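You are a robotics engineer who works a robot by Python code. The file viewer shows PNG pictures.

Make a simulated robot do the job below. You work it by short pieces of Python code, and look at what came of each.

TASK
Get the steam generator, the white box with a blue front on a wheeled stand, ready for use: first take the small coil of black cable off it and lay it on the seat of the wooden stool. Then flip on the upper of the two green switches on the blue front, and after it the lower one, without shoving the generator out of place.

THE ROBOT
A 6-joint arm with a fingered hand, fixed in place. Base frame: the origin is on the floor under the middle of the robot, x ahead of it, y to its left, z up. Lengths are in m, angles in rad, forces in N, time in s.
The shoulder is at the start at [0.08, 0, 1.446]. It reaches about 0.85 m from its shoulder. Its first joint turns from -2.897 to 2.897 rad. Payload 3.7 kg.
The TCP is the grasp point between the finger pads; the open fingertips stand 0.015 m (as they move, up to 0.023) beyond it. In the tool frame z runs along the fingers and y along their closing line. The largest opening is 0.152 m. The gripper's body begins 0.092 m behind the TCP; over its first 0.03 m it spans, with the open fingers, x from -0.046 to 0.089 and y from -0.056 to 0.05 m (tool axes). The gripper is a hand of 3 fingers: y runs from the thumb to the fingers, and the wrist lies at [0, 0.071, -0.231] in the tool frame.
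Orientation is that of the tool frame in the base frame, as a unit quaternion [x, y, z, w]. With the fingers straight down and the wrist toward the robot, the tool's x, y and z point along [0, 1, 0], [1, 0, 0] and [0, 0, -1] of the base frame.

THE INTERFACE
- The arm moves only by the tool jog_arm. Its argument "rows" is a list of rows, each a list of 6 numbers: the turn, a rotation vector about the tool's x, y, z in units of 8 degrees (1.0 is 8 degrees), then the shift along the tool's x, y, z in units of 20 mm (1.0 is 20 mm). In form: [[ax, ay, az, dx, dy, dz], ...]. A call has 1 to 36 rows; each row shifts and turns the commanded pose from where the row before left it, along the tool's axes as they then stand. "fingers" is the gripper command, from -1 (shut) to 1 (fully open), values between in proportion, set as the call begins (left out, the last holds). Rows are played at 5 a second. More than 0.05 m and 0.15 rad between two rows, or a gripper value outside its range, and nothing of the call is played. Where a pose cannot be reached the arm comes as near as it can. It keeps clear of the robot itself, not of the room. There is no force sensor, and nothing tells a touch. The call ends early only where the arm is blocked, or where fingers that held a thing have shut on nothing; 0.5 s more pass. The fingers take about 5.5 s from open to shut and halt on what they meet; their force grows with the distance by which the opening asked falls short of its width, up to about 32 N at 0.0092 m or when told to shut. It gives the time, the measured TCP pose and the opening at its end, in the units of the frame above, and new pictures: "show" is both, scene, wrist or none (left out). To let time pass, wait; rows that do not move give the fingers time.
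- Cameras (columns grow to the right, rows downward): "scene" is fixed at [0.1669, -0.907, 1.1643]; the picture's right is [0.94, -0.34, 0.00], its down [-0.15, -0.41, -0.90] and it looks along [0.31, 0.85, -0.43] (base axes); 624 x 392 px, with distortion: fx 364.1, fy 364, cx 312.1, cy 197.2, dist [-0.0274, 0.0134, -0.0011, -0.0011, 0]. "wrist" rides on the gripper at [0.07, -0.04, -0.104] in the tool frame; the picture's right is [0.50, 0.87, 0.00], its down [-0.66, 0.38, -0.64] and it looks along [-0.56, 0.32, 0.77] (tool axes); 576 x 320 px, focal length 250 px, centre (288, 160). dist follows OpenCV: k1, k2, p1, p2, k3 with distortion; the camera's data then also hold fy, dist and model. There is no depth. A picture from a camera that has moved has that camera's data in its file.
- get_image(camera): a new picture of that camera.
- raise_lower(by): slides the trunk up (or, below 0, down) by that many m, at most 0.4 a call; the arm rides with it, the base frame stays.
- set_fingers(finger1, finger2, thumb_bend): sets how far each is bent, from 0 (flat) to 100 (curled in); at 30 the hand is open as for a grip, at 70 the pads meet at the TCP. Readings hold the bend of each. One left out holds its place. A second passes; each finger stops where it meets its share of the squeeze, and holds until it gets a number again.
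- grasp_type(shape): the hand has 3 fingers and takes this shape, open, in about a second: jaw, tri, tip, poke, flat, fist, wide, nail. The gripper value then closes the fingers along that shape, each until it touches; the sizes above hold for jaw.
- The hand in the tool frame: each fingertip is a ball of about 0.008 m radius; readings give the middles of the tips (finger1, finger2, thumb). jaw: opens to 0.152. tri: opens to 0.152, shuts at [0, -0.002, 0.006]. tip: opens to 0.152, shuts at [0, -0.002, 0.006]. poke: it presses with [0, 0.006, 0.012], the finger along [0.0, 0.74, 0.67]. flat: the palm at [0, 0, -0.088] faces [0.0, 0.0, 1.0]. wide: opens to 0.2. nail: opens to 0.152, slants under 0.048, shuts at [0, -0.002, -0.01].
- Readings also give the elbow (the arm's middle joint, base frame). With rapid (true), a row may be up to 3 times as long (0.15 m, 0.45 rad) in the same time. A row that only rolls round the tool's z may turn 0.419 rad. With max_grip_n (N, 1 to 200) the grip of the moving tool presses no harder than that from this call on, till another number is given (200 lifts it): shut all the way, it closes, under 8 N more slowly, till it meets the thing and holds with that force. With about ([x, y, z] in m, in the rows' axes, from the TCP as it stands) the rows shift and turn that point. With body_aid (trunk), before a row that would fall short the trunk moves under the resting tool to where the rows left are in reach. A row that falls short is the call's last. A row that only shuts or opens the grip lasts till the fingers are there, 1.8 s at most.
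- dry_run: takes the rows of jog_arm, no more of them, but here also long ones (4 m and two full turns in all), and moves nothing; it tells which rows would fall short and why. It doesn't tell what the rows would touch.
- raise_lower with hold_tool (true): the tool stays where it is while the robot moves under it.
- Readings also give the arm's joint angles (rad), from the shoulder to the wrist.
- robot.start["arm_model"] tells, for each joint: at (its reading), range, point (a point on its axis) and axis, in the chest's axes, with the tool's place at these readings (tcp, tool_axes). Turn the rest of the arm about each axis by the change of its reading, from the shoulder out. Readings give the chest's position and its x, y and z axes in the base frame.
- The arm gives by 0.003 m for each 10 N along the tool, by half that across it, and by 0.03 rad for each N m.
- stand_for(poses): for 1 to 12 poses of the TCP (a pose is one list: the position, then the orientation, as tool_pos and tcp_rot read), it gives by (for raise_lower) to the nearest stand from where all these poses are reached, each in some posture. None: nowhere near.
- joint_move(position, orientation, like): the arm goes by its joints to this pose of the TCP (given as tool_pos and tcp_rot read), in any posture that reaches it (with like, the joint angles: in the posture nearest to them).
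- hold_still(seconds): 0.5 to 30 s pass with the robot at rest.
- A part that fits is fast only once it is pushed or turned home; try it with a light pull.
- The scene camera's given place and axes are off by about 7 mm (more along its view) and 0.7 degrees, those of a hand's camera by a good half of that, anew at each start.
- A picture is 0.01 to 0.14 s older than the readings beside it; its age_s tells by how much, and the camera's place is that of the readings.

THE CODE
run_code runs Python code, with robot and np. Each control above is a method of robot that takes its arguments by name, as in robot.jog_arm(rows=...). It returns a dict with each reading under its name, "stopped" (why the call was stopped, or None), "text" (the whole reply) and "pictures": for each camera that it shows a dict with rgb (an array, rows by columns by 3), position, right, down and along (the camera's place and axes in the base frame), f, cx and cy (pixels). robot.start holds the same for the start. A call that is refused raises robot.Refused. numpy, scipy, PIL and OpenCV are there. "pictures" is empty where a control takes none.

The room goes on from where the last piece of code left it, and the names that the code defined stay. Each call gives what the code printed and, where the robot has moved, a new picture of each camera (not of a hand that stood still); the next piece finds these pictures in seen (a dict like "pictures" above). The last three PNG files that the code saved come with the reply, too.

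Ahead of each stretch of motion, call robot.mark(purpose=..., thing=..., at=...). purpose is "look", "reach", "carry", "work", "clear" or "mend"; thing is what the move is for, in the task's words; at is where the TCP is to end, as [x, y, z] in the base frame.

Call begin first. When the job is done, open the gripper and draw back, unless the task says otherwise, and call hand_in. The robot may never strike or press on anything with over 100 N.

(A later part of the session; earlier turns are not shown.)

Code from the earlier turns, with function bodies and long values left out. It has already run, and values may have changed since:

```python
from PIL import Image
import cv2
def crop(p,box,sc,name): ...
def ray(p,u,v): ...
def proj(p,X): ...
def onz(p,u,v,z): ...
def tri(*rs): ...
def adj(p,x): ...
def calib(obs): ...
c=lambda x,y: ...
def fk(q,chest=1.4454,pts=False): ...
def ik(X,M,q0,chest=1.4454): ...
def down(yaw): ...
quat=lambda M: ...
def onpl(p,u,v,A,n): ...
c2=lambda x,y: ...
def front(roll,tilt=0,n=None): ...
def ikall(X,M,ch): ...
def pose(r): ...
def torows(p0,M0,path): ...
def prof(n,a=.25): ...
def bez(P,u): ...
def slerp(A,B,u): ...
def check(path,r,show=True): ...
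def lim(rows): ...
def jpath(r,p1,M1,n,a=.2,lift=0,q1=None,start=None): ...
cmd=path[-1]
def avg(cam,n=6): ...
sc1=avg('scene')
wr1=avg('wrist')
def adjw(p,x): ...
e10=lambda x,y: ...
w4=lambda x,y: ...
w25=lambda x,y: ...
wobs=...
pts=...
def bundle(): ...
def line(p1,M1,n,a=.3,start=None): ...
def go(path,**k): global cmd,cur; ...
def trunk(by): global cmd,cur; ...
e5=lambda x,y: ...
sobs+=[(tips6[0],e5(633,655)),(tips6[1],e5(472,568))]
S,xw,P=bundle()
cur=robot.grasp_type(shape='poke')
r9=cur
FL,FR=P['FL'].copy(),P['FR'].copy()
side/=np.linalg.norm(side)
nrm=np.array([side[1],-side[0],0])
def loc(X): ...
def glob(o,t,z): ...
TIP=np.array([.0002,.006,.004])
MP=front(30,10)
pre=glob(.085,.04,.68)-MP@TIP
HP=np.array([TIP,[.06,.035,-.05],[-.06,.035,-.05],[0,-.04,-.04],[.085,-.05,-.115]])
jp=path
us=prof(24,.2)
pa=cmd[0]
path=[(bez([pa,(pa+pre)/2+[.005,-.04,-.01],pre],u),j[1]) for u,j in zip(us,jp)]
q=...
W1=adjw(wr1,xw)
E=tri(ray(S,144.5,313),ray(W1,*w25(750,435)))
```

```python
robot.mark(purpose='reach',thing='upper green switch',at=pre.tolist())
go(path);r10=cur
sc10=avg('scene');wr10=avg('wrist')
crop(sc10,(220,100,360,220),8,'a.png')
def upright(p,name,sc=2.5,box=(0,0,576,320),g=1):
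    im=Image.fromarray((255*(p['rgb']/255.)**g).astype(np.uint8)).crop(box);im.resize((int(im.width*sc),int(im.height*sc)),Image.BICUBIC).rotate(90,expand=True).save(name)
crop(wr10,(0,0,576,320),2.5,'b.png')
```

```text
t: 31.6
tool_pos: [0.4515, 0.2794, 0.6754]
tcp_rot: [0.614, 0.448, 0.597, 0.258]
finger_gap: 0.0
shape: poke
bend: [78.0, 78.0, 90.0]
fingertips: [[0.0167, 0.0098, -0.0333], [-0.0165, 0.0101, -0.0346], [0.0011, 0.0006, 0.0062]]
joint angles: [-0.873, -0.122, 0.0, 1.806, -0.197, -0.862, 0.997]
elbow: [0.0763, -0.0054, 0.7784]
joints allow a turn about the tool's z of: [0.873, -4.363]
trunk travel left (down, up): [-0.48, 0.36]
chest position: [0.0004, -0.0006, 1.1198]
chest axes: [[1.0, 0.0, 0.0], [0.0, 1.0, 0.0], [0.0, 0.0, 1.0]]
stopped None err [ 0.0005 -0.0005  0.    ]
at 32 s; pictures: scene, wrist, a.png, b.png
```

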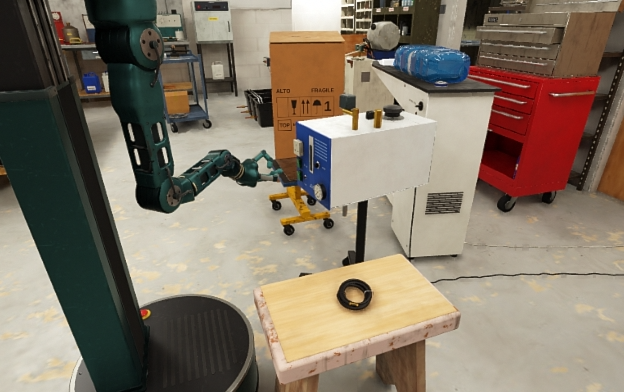

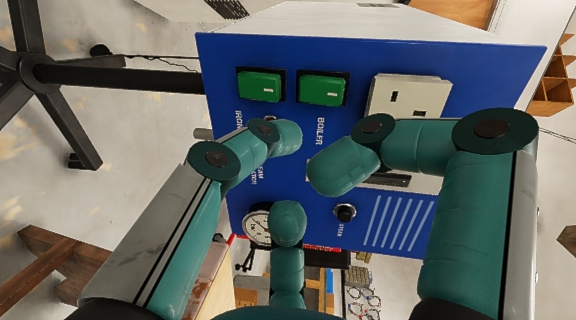

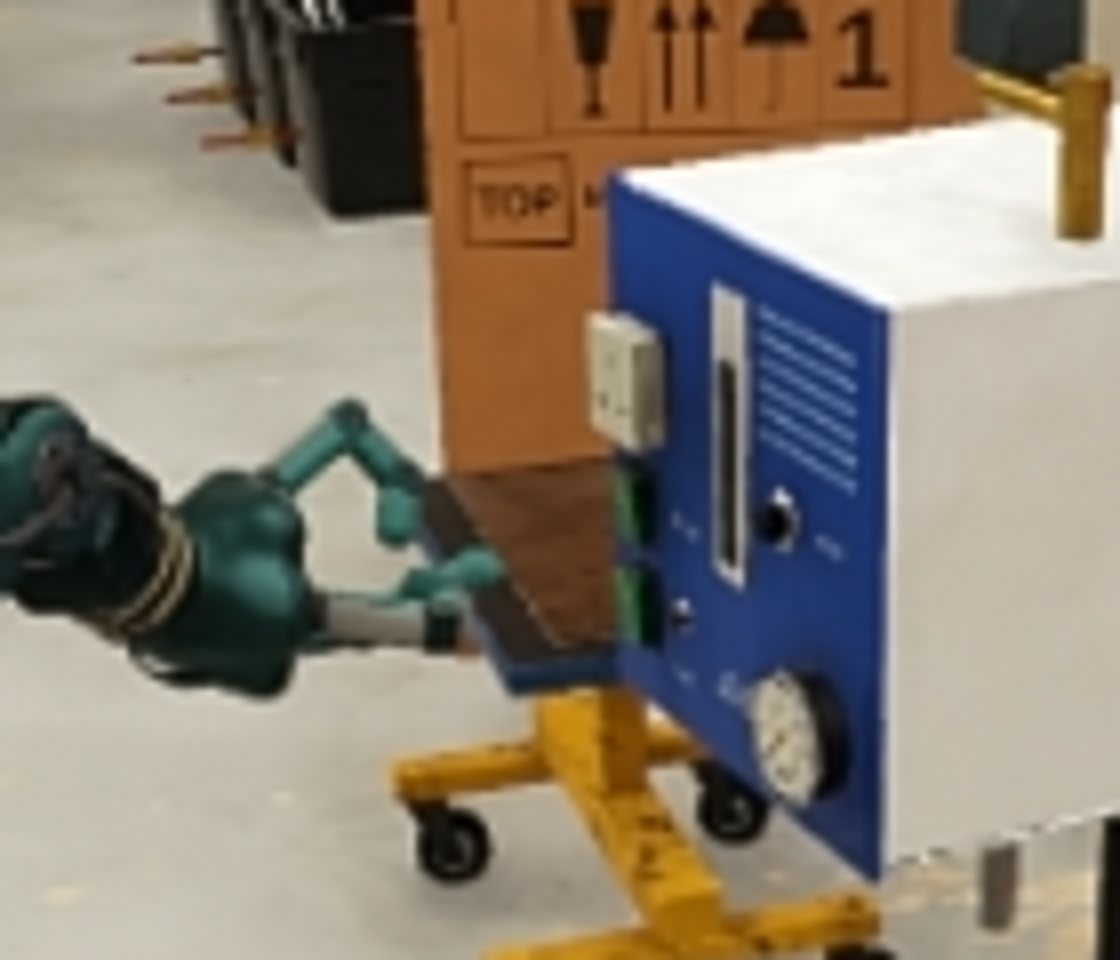

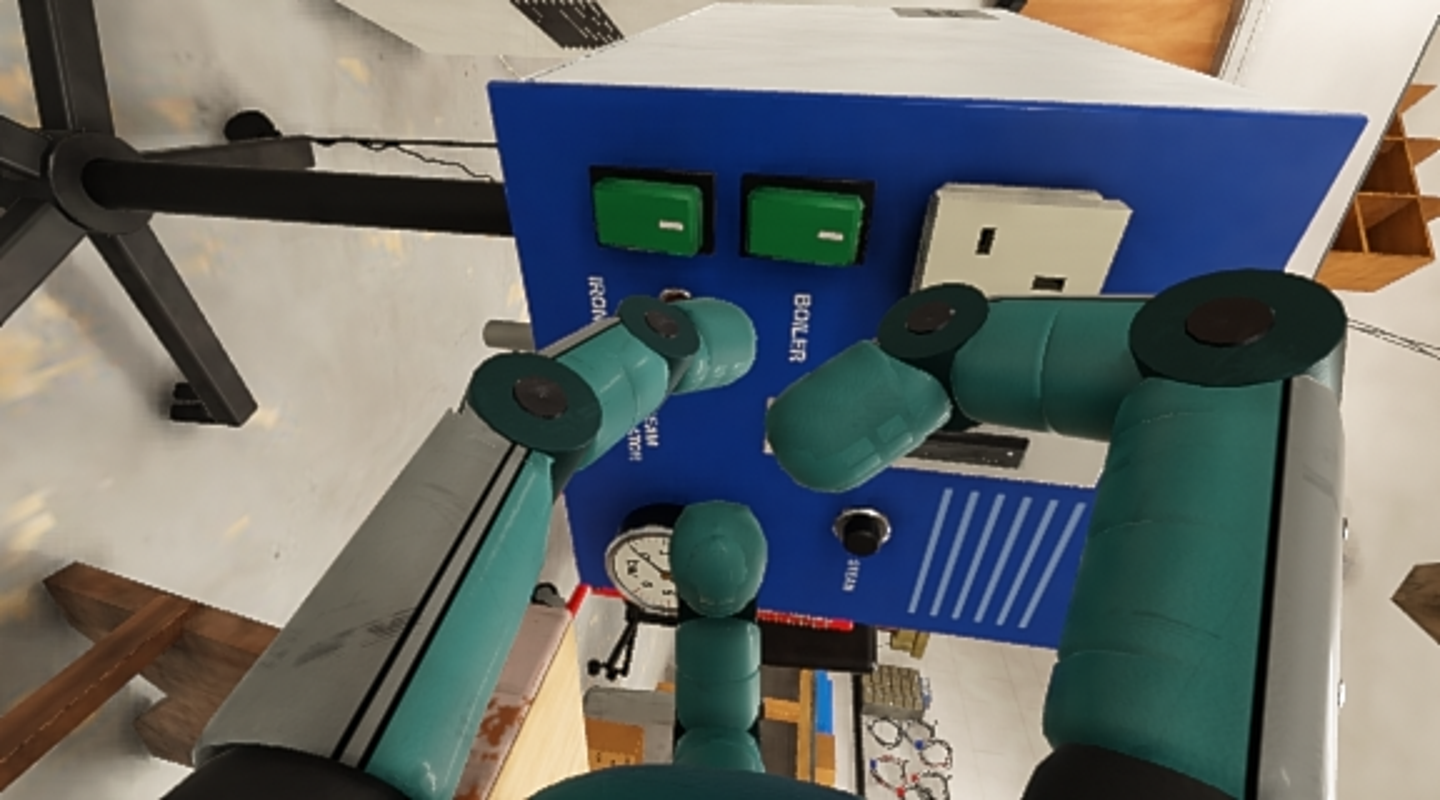

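```python
crop((255*(wr10['rgb']/255.)**.65).astype(np.uint8),(225,55,385,125),9,'a.png')
e8=lambda x,y:np.array((220+x/8-.5,100+y/8-.5))
p10,M10=pose(r10)
sobs+=[(p10+M10@r10['fingertips'][2],e8(484,568))]
wobs+=[(np.array(r10['fingertips'][2]),w25(716,342)),(np.array(r9['fingertips'][2]),w25(748,364))]
pts['FL'].append((wr10,w25(1367,119)));pts['BL']=[('s',e8(618,680)),(wr10,w25(487,86))];pts['BR']=[('s',e8(876,880)),(wr10,w25(580,583))]
pts['btn']=[('s',e8(768,522)),(wr10,w25(861,540))]
S,xw,P=bundle();W10=adjw(wr10,xw)
for k in('FL','FR','BL','BR','btn'):print(k,loc(P[k]))
print([loc(onpl(W10,*w25(*u),FL,nrm)) for u in[(1367,119),(487,86),(580,583),(1055,648)]])
print(loc(W10['position']),loc(p10+M10@r10['fingertips'][2]),(proj(W10,p10+M10@r10['fingertips'][2])+.5)*2.5)
```

```text
[-0.0018  0.0068  0.0099 -0.0014  0.0039 -0.0071 -0.001   0.0102  0.001
 -0.0009  0.0019  0.0036] [-0.2  0.9  1.2 -0.2  0.6 -1.2 -0.2  2.   0.2 -0.3  0.6  1.2 -0.   1.
 -0.3  0.1 -0.1  0.2 -0.1 -0.4  1.1 -0.3  0.6  0.4 -0.4  0.1  0.4 -0.
  0.2  0.   1.7 -0.5 -0.6 -0.9 -0.3  1.3  0.1  0.9 -1.9 -0.8  1.3 -0.6
  1.3  0.8 -1.   0.3 -0.5  0.1  1.  -0.7 -0.6  0.1  0.2 -0.  -0.6 -0.1
  0.8 -0.3 -0.6 -0.4 -0.2  0.1  0.2  0.3 -0.1  0.   0.1  0.2  0.   0.4
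  0.9 -0.8 -0.5  0.6  1.1  0.4 -0.7 -0.2 -1.5 -0.1  0.2 -0.5  0.3 -0.8
 -0.3  0.1 -0.1  0.3  0.2 -0.1  0.   0.3  0.2 -0.1]
{'FL': array([0.5352, 0.329 , 0.8322]), 'A': array([ 0.2878, -0.1186,  0.5102]), 'B': array([ 0.7236, -0.1145,  0.51  ]), 'C': array([ 0.7324, -0.3744,  0.5054]), 'gold': array([0.5965, 0.2136, 0.8493]), 'tie': array([0.6365, 0.2615, 0.8462]), 'FR': array([0.5678, 0.0887, 0.8338]), 'BL': array([0.535 , 0.3287, 0.5892]), 'BR': array([0.5727, 0.0916, 0.5879]), 'btn': array([0.5503, 0.1602, 0.7254])}
FL [-0.      0.0003  0.8322]
FR [0.0001 0.2427 0.8338]
BL [0.0002 0.0005 0.5892]
BR [-0.0051  0.2405  0.5879]
btn [0.0078 0.1695 0.7254]
[array([0.    , 0.0003, 0.8321]), array([0.    , 0.0004, 0.5895]), array([0.    , 0.2341, 0.5899]), array([-0.    ,  0.2359,  0.8263])]
[ 0.1983 -0.0316  0.6909] [0.0833 0.0369 0.6755] [725.4488 350.4747]
at 32 s; pictures: a.png
```

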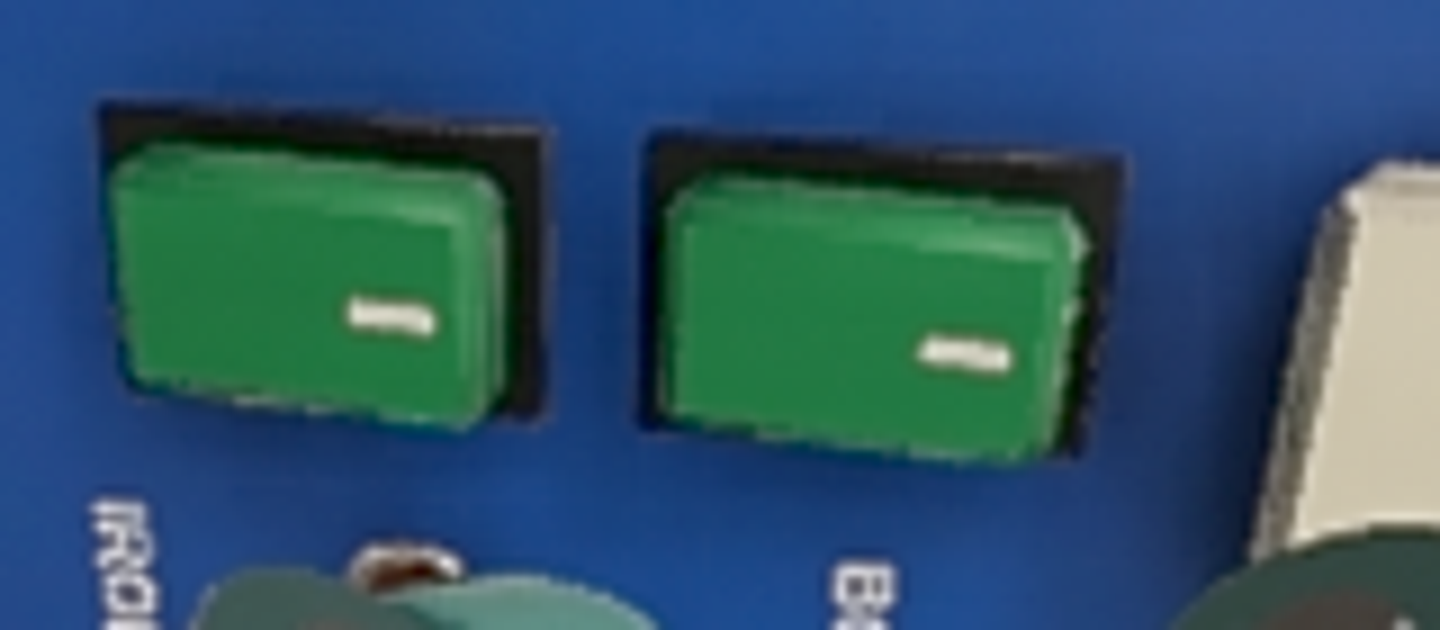

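```python
w9=lambda x,y:np.array((225+x/9-.5,55+y/9-.5))
def L(W,u,o):return loc(onpl(W,*u,FL-o*nrm,nrm))
print('bezel up',[L(W10,w9(*u),o) for u,o in[((650,133),0),((1125,153),0),((640,430),.003),((1080,458),.003)]])
print('bezel lo',[L(W10,w9(*u),o) for u,o in[((97,102),0),((550,125),0),((125,395),.003),((545,420),.003)]])
for o in(.006,.009,.012,.015,.018):
    print(o,'mark',L(W10,w9(965,354),o),L(W10,w9(391,316),o),'face',[L(W10,w9(*u),o)[1:] for u in[(1050,258),(1020,458),(690,215),(675,412)]])
print('socket',L(W10,w25(945,183),0),L(W10,w25(936,196),.018),L(W10,w25(1132,210),.018),L(W10,w25(1098,191),0))
```

```text
bezel up [array([0.    , 0.0227, 0.6689]), array([0.    , 0.0223, 0.7092]), array([0.003 , 0.0485, 0.6691]), array([0.003 , 0.0483, 0.709 ])]
bezel lo [array([-0.    ,  0.0225,  0.6194]), array([0.    , 0.0224, 0.6601]), array([0.003 , 0.0485, 0.6201]), array([0.003 , 0.0481, 0.6603])]
0.006 mark [0.006  0.0383 0.6977] [0.006  0.0381 0.6468] face [array([0.0295, 0.7038]), array([0.0474, 0.7035]), array([0.0277, 0.6732]), array([0.0453, 0.6726])]
0.009 mark [0.009  0.0372 0.6976] [0.009  0.037  0.6475] face [array([0.0286, 0.7036]), array([0.0462, 0.7033]), array([0.0267, 0.6735]), array([0.0441, 0.6729])]
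0.012 mark [0.012  0.0361 0.6974] [0.012  0.0359 0.6482] face [array([0.0276, 0.7034]), array([0.045 , 0.7031]), array([0.0258, 0.6738]), array([0.0429, 0.6732])]
0.015 mark [0.015  0.035  0.6973] [0.015  0.0349 0.6488] face [array([0.0267, 0.7032]), array([0.0437, 0.7029]), array([0.0249, 0.674 ]), array([0.0417, 0.6734])]
0.018 mark [0.018  0.0339 0.6972] [0.018  0.0338 0.6495] face [array([0.0257, 0.703 ]), array([0.0425, 0.7027]), array([0.024 , 0.6743]), array([0.0405, 0.6737])]
socket [0.     0.0221 0.7298] [0.018  0.0208 0.7246] [0.018  0.0217 0.7758] [0.     0.0221 0.7731]
at 32 s; pictures: none, as the robot has not moved
```

```python
TIP=np.array([.0005,.0008,.006])
def tcp(o,t,z):return glob(o,t,z)-MP@TIP
path=line(tcp(.030,.035,.698),MP,7)
d=robot.dry_run(rows=torows(*cmd,path))['text'];assert d.startswith('every'),d
robot.mark(purpose='reach',thing='upper green switch',at=path[-1][0].tolist())
go(path);r11=cur
def look():
    sc=avg('scene',4);wr=avg('wrist',4);p,M=pose(cur);W=adjw(wr,xw)
    print('tip',loc(p+M@cur['fingertips'][2]),'cam',loc(W['position']))
    crop(sc,(260,125,340,205),12,'a.png');crop((255*(wr['rgb']/255.)**.7).astype(np.uint8),(140,50,460,230),4.5,'b.png')
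    for z in(.6974,.6486):print('mark pred',(proj(W,glob(.0138,.0354,z))+.5-[140,50])*4.5)
    return sc,wr
sc11,wr11=look()
```

```text
t: 33.4
tool_pos: [0.5041, 0.2883, 0.6994]
tcp_rot: [0.611, 0.448, 0.598, 0.262]
finger_gap: 0.0
shape: poke
bend: [78.0, 78.0, 90.0]
fingertips: [[0.0167, 0.0098, -0.0333], [-0.0165, 0.0101, -0.0346], [0.0011, 0.0006, 0.0062]]
joint angles: [-0.756, 0.003, 0.0, 1.756, -0.084, -0.918, 0.836]
elbow: [0.105, 0.0245, 0.7782]
joints allow a turn about the tool's z of: [0.873, -4.189]
trunk travel left (down, up): [-0.48, 0.36]
chest position: [0.0003, -0.0007, 1.1198]
chest axes: [[1.0, 0.0, 0.0001], [0.0, 1.0, 0.0], [-0.0001, 0.0, 1.0]]
stopped None err [-0.0001 -0.0008  0.0014]
tip [0.03   0.0352 0.6995] cam [ 0.1444 -0.0325  0.7133]
mark pred [679.6112 339.841 ]
mark pred [321.5409 311.8226]
at 33 s; pictures: scene, wrist, a.png, b.png
```

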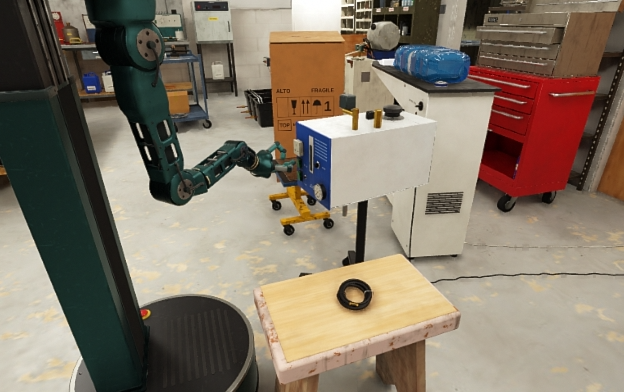

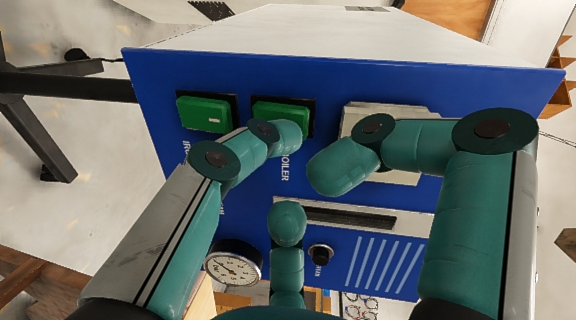

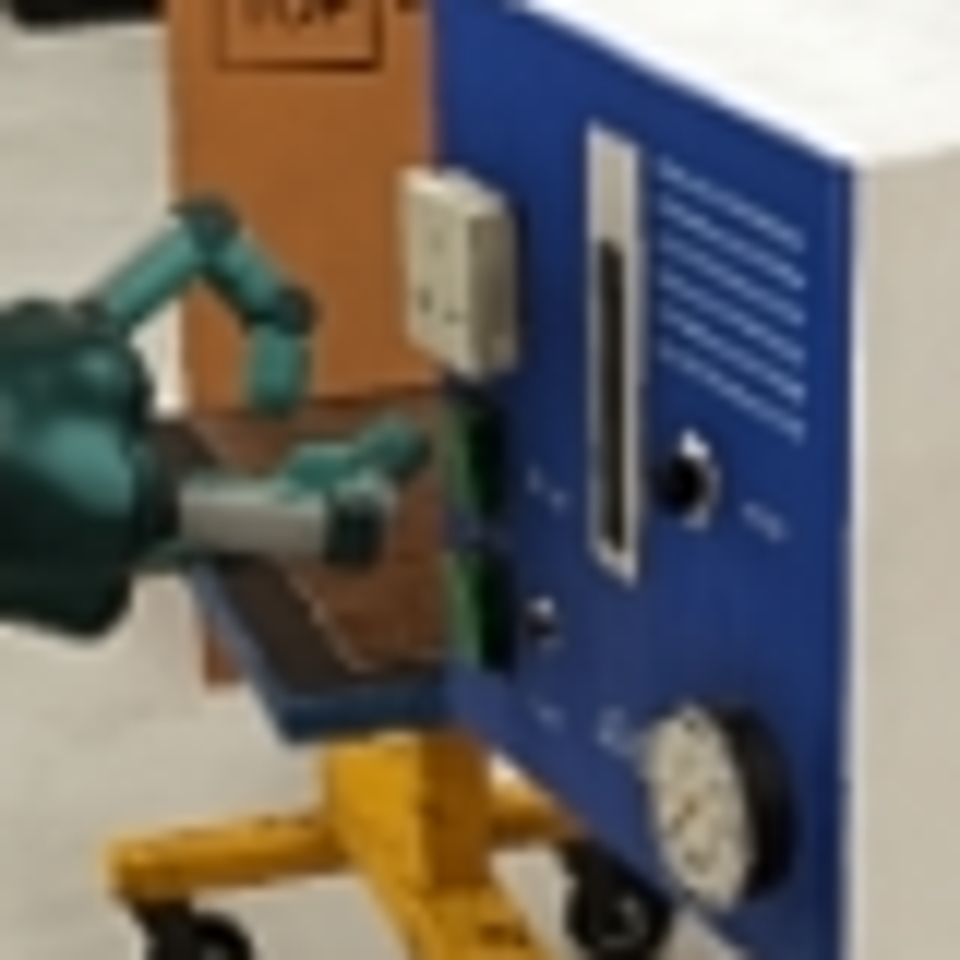

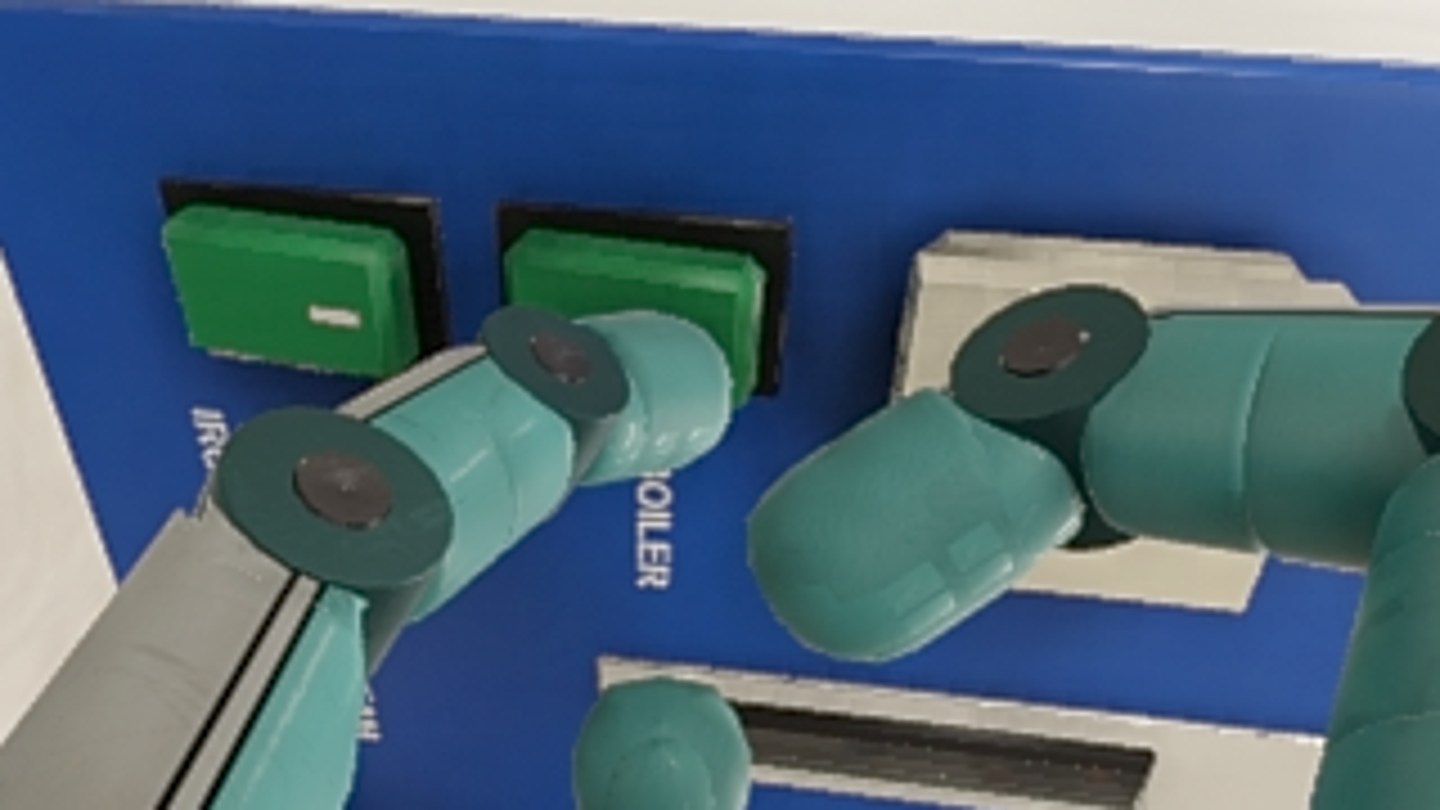

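```python
path=line(tcp(.016,.035,.6995),MP,5)
robot.mark(purpose='work',thing='upper green switch',at=path[-1][0].tolist())
go(path);r12=cur
sc12,wr12=look()
```

```text
t: 34.8
tool_pos: [0.5143, 0.2909, 0.6991]
tcp_rot: [0.611, 0.45, 0.598, 0.26]
finger_gap: 0.0
shape: poke
bend: [78.0, 78.0, 90.0]
fingertips: [[0.0167, 0.0098, -0.0333], [-0.0165, 0.0101, -0.0346], [0.0001, 0.0013, 0.0051]]
joint angles: [-0.737, 0.033, 0.0, 1.724, -0.063, -0.918, 0.81]
elbow: [0.1138, 0.0307, 0.7823]
joints allow a turn about the tool's z of: [0.873, -4.014]
trunk travel left (down, up): [-0.48, 0.36]
chest position: [-0.0005, -0.0001, 1.1206]
chest axes: [[1.0, 0.0004, 0.0009], [-0.0004, 1.0, -0.0001], [-0.0009, 0.0001, 1.0]]
stopped None err [-0.0037 -0.0001 -0.0004]
tip [0.0205 0.0353 0.6995] cam [ 0.1326 -0.0331  0.7152]
mark pred [652.8178 390.2813]
mark pred [273.5296 358.1318]
at 35 s; pictures: scene, wrist, a.png, b.png
```

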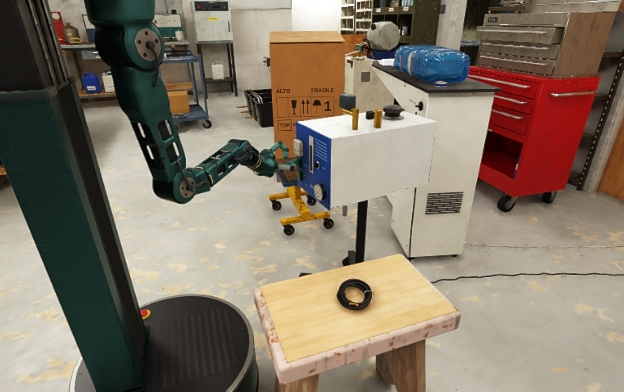

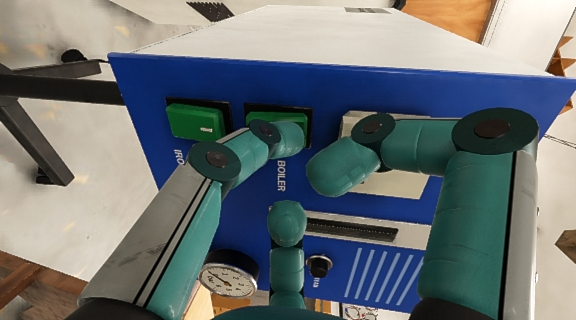

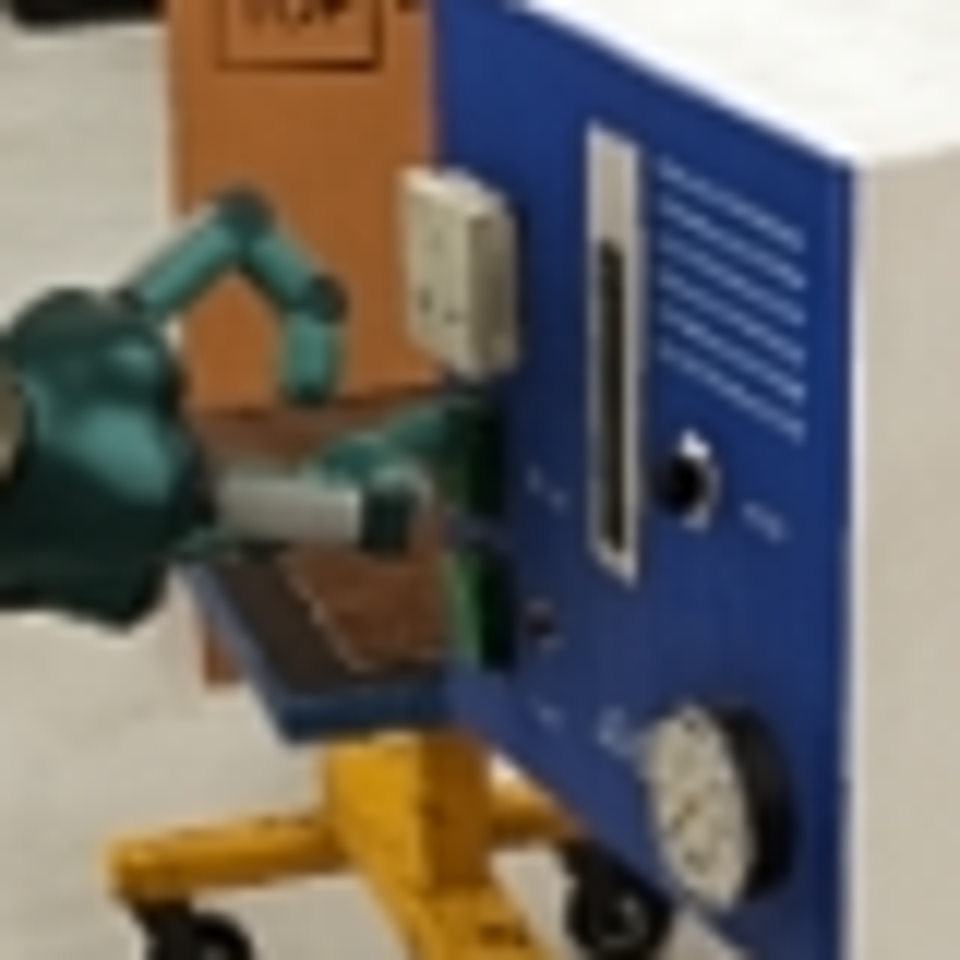

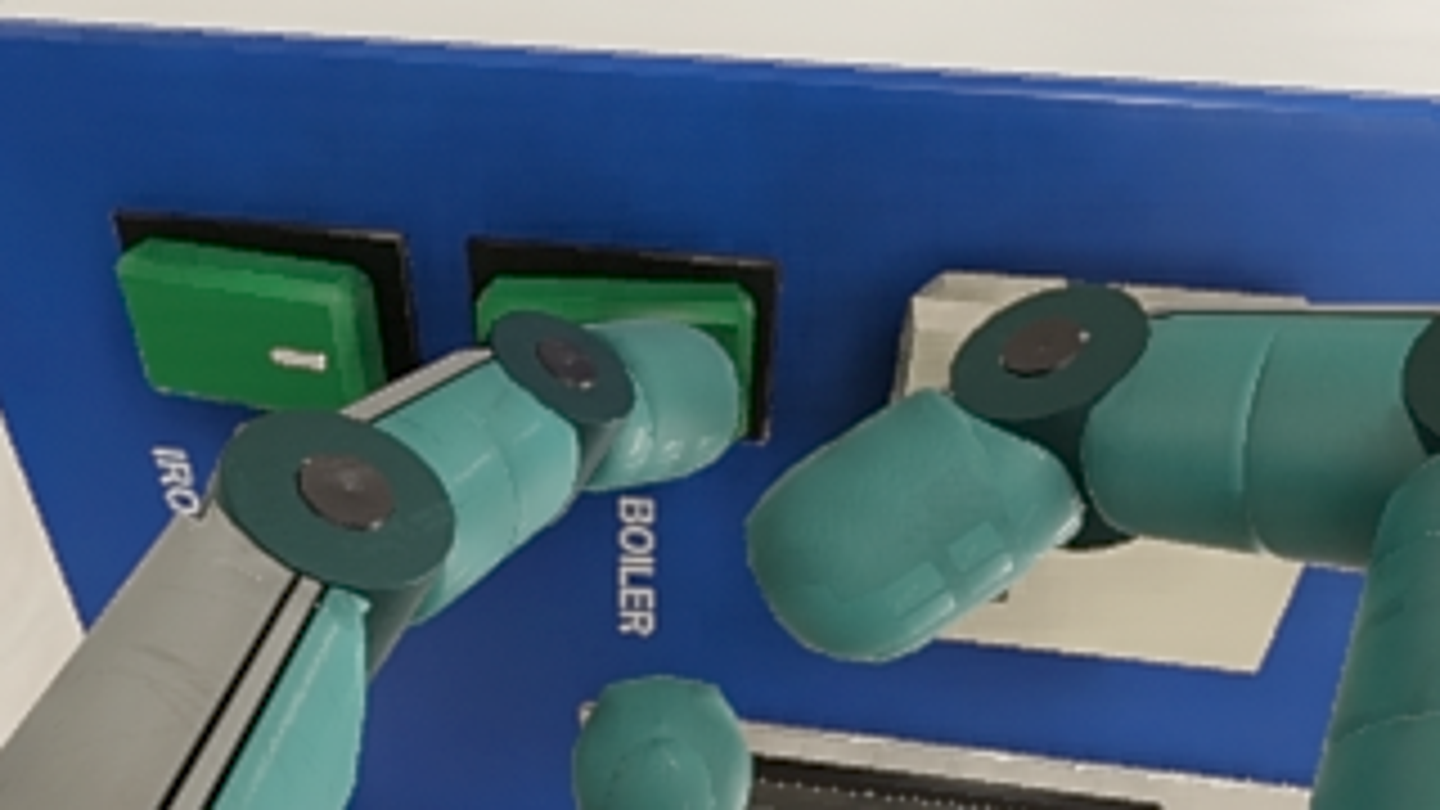

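```python
path=[(bez([cmd[0],tcp(.05,.035,.6995),tcp(.06,.035,.6505),tcp(.031,.035,.6505)],u),MP) for u in prof(9,.25)]
print([loc(p+MP@TIP).round(3).tolist() for p,M in path])
robot.mark(purpose='reach',thing='lower green switch',at=path[-1][0].tolist())
go(path);r13=cur
sc13,wr13=look()
```

```text
[[0.019, 0.035, 0.699], [0.028, 0.035, 0.697], [0.039, 0.035, 0.69], [0.045, 0.035, 0.68], [0.048, 0.035, 0.67], [0.046, 0.035, 0.66], [0.04, 0.035, 0.653], [0.034, 0.035, 0.651], [0.031, 0.035, 0.65]]
t: 37.1
tool_pos: [0.5024, 0.2904, 0.6502]
tcp_rot: [0.612, 0.447, 0.597, 0.262]
finger_gap: 0.0
shape: poke
bend: [78.0, 78.0, 89.0]
fingertips: [[0.0167, 0.0098, -0.0333], [-0.0165, 0.0101, -0.0346], [0.0002, 0.0004, 0.0057]]
joint angles: [-0.764, 0.009, 0.0, 1.567, -0.108, -0.737, 0.871]
elbow: [0.1076, 0.0263, 0.7808]
joints allow a turn about the tool's z of: [0.698, -4.014]
trunk travel left (down, up): [-0.48, 0.36]
chest position: [-0.0008, 0.0006, 1.1198]
chest axes: [[1.0, 0.0, 0.0], [0.0, 1.0, 0.0], [0.0, 0.0, 1.0]]
stopped None err [-0.0008  0.0014 -0.0003]
tip [0.0319 0.0336 0.6498] cam [ 0.1459 -0.034   0.6655]
mark pred [1052.7039  376.2331]
mark pred [674.6937 346.8744]
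at 37 s; pictures: scene, wrist, a.png, b.png
```

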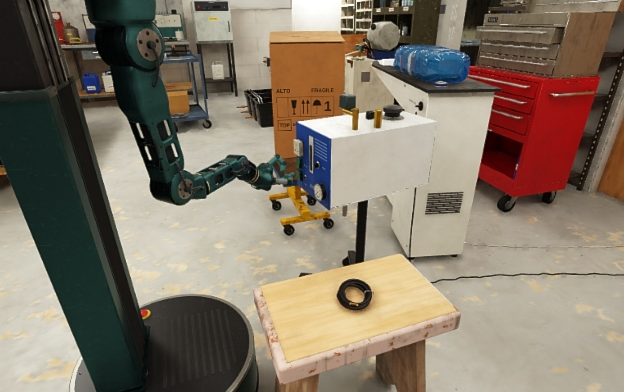

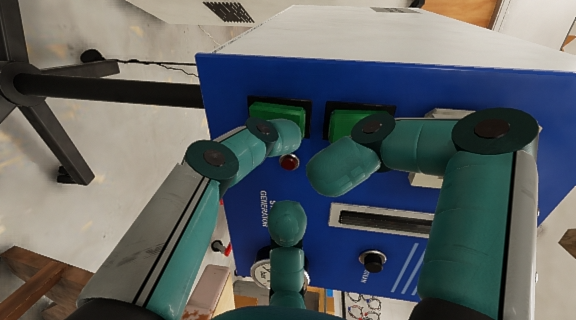

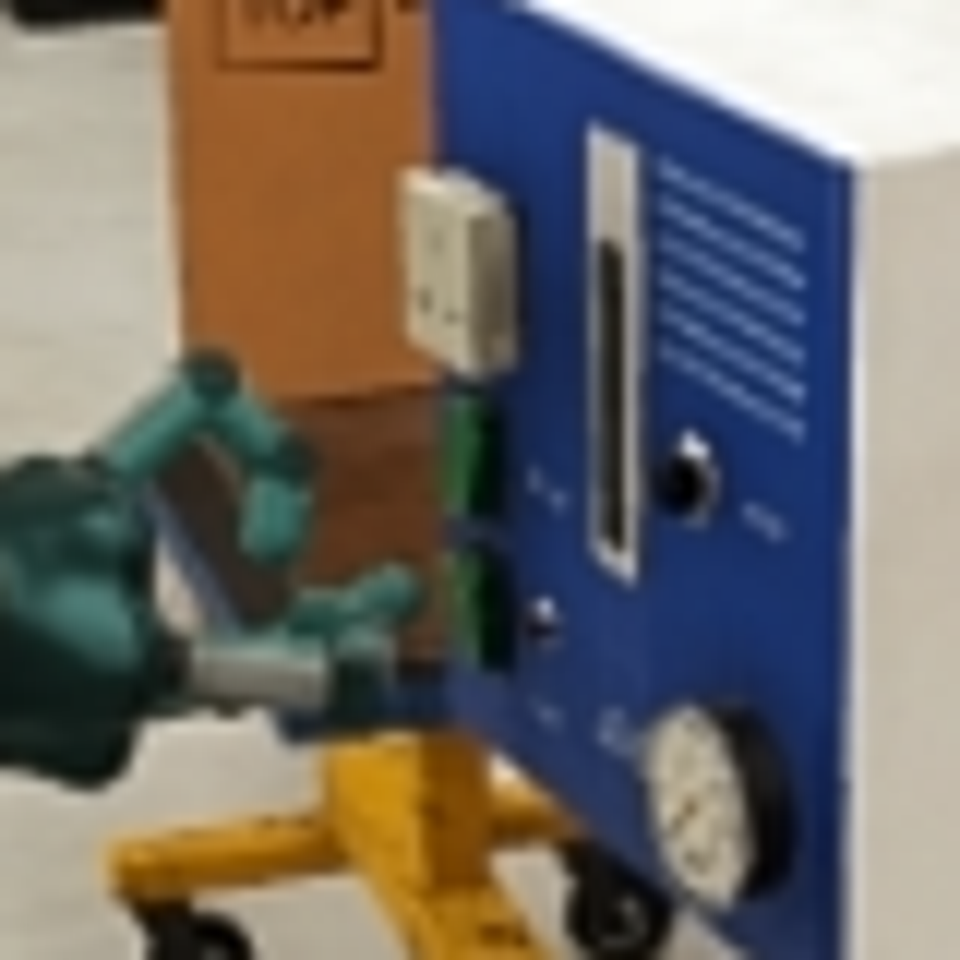

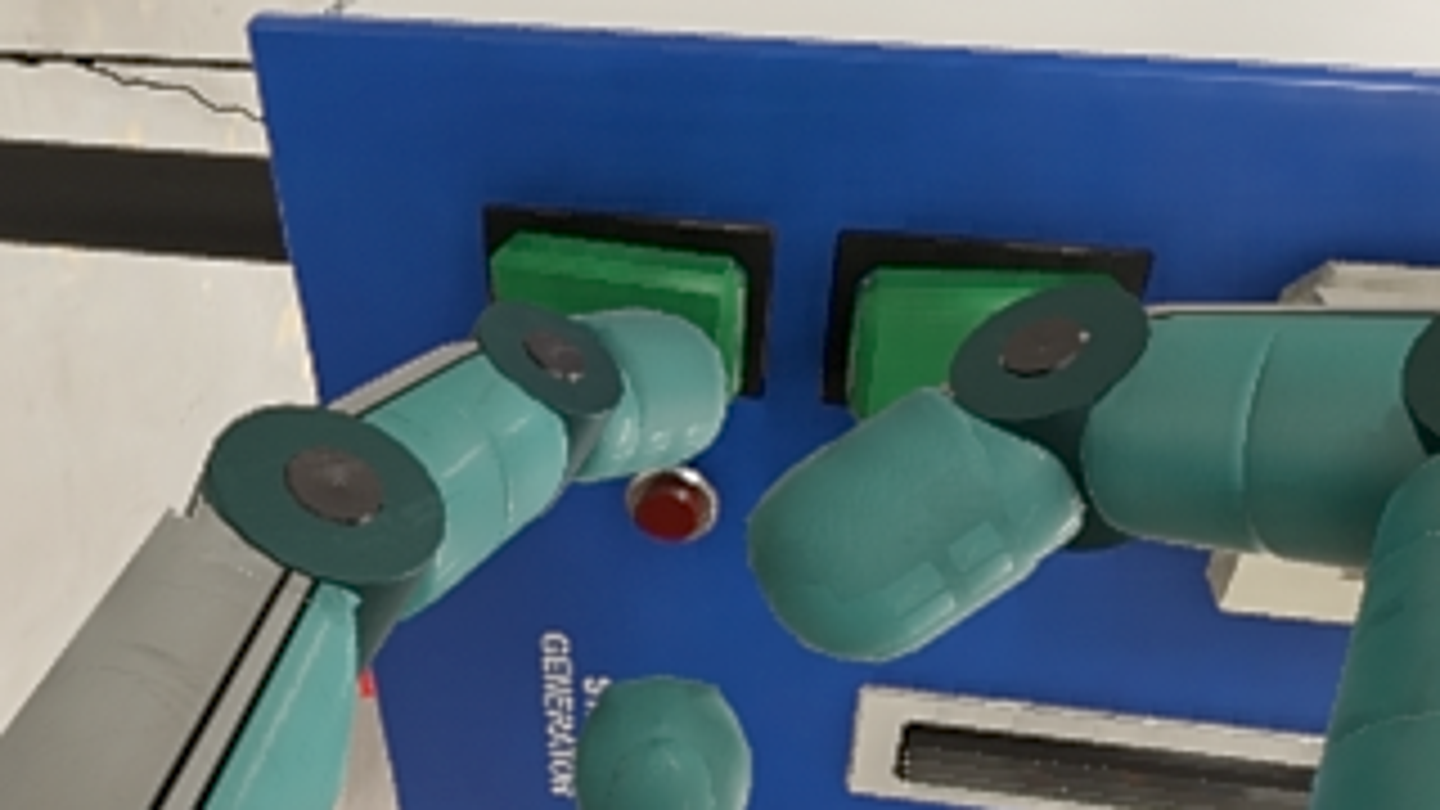

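```python
path=line(tcp(.016,.035,.6503),MP,5)
robot.mark(purpose='work',thing='lower green switch',at=path[-1][0].tolist())
go(path);r14=cur
sc14,wr14=look()
```

```text
t: 38.6
tool_pos: [0.5135, 0.2915, 0.65]
tcp_rot: [0.611, 0.448, 0.598, 0.26]
finger_gap: 0.0
shape: poke
bend: [78.0, 78.0, 91.0]
fingertips: [[0.0167, 0.0098, -0.0333], [-0.0165, 0.0101, -0.0346], [0.0004, 0.0009, 0.0052]]
joint angles: [-0.738, 0.038, 0.0, 1.534, -0.077, -0.731, 0.831]
elbow: [0.1152, 0.0301, 0.7804]
joints allow a turn about the tool's z of: [0.698, -4.014]
trunk travel left (down, up): [-0.48, 0.36]
chest position: [-0.0008, 0.0002, 1.1216]
chest axes: [[1.0, 0.0003, 0.0006], [-0.0003, 1.0, -0.0001], [-0.0006, 0.0001, 1.0]]
stopped None err [-0.0045  0.0005 -0.0003]
tip [0.0212 0.0341 0.6502] cam [ 0.1342 -0.0341  0.6652]
mark pred [1068.173   423.2643]
mark pred [663.8333 389.0949]
at 39 s; pictures: scene, wrist, a.png, b.png
```

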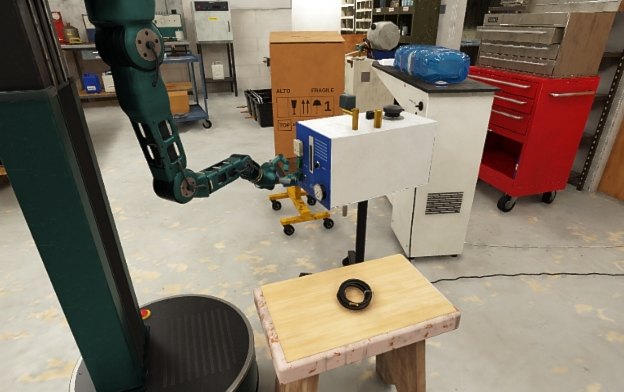

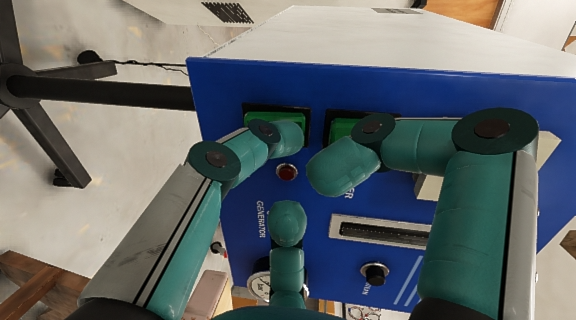

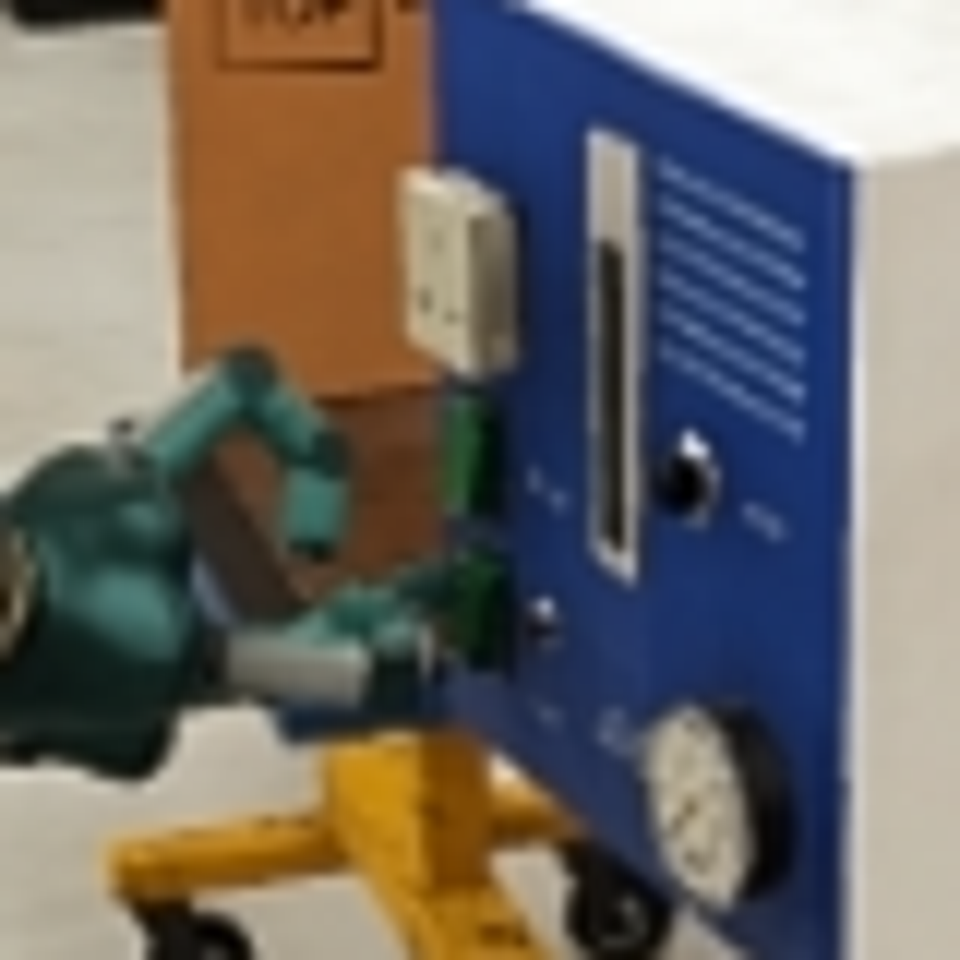

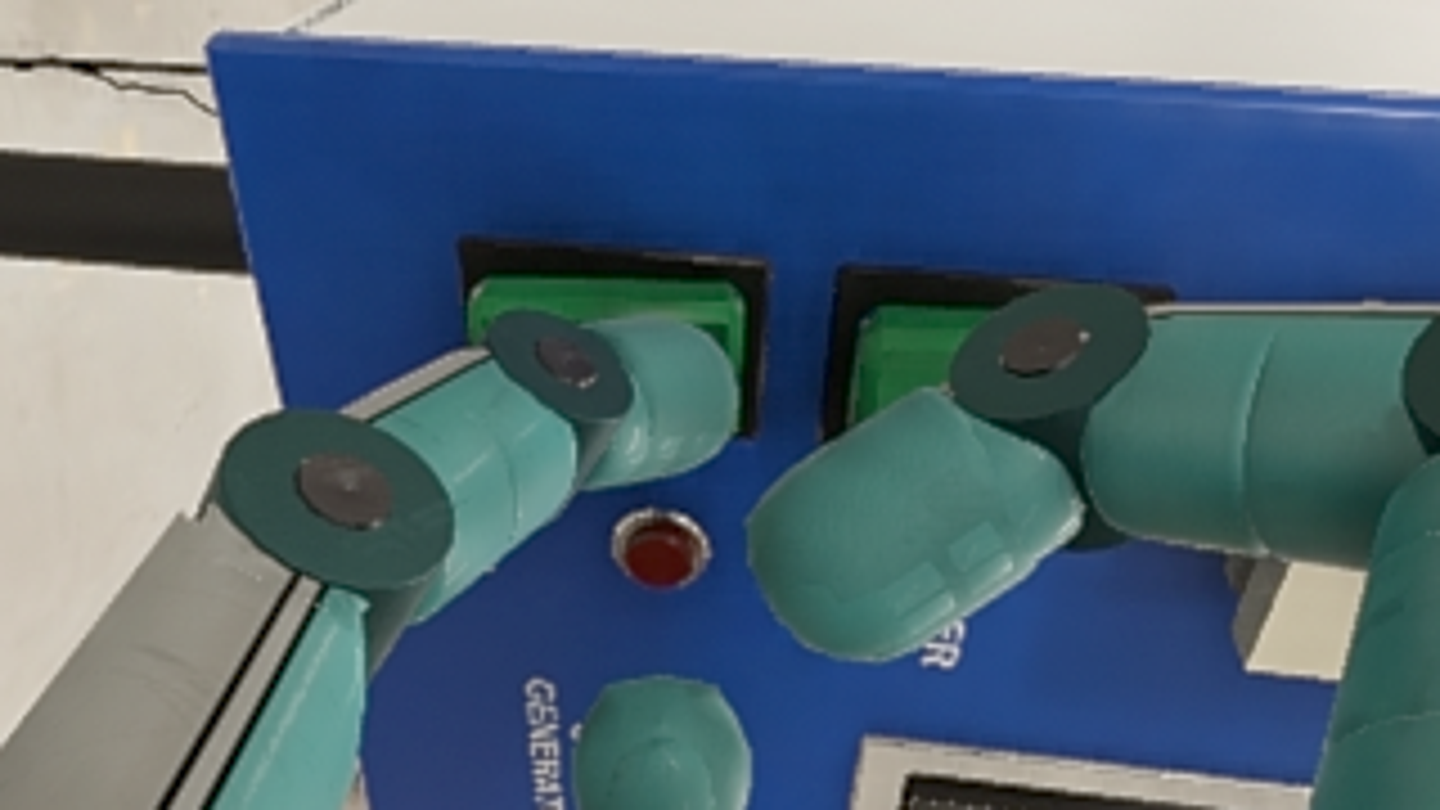

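```python
path=[(bez([cmd[0],tcp(.06,.035,.6503),tcp(.125,.037,.67)],u),MP) for u in prof(9,.3)]
d=robot.dry_run(rows=torows(*cmd,path))['text'];assert d.startswith('every'),d
q,e=ik(*path[-1],cur['joint angles'],1.12);el=fk(q,1.12,True)[2][3];print(el);assert el[0]>.04
robot.mark(purpose='clear',thing='lower green switch',at=path[-1][0].tolist())
go(path);r15=cur
sc15=avg('scene');wr15=avg('wrist')
def rect(wr):
    W=adjw(wr,xw);src=np.float32([proj(W,glob(0,t,z)) for t,z in[(.01,.61),(.01,.72),(.065,.72),(.065,.61)]])
    H=cv2.getPerspectiveTransform(src,np.float32([(0,0),(1100,0),(1100,550),(0,550)]))
    return cv2.warpPerspective((255*(wr['rgb']/255.)**.65).astype(np.uint8),H,(1100,550),flags=cv2.INTER_CUBIC)
Image.fromarray(np.vstack([rect(wr10),rect(wr15)])).save('b.png')
both=np.hstack([sc1['rgb'][110:215,285:345],sc15['rgb'][110:215,285:345]]);crop(both,(0,0,120,105),10,'a.png')
gr=lambda p:cv2.cvtColor(p['rgb'][135:215,308:440],cv2.COLOR_RGB2GRAY).astype(np.float32)
print('generator shift px',cv2.phaseCorrelate(gr(sc1),gr(sc15)))
```

```text
[ 0.0604 -0.0296  0.7788]
t: 40.8
tool_pos: [0.4081, 0.2739, 0.6708]
tcp_rot: [0.611, 0.448, 0.598, 0.26]
finger_gap: 0.0
shape: poke
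bend: [78.0, 78.0, 91.0]
fingertips: [[0.0167, 0.0098, -0.0333], [-0.0165, 0.0101, -0.0346], [0.0001, 0.0003, 0.007]]
joint angles: [-0.998, -0.209, 0.0, 1.861, -0.326, -0.86, 1.168]
elbow: [0.0588, -0.0308, 0.7782]
joints allow a turn about the tool's z of: [0.873, -4.712]
trunk travel left (down, up): [-0.48, 0.36]
chest position: [-0.0001, 0.0001, 1.1208]
chest axes: [[1.0, 0.0, 0.0], [0.0, 1.0, 0.0], [0.0, 0.0, 1.0]]
stopped None err [-0.0022 -0.0004  0.0008]
generator shift px ((0.5332528488420536, 0.03739933724027367), 1.0067627185362358)
at 41 s; pictures: scene, wrist, b.png, a.png
```

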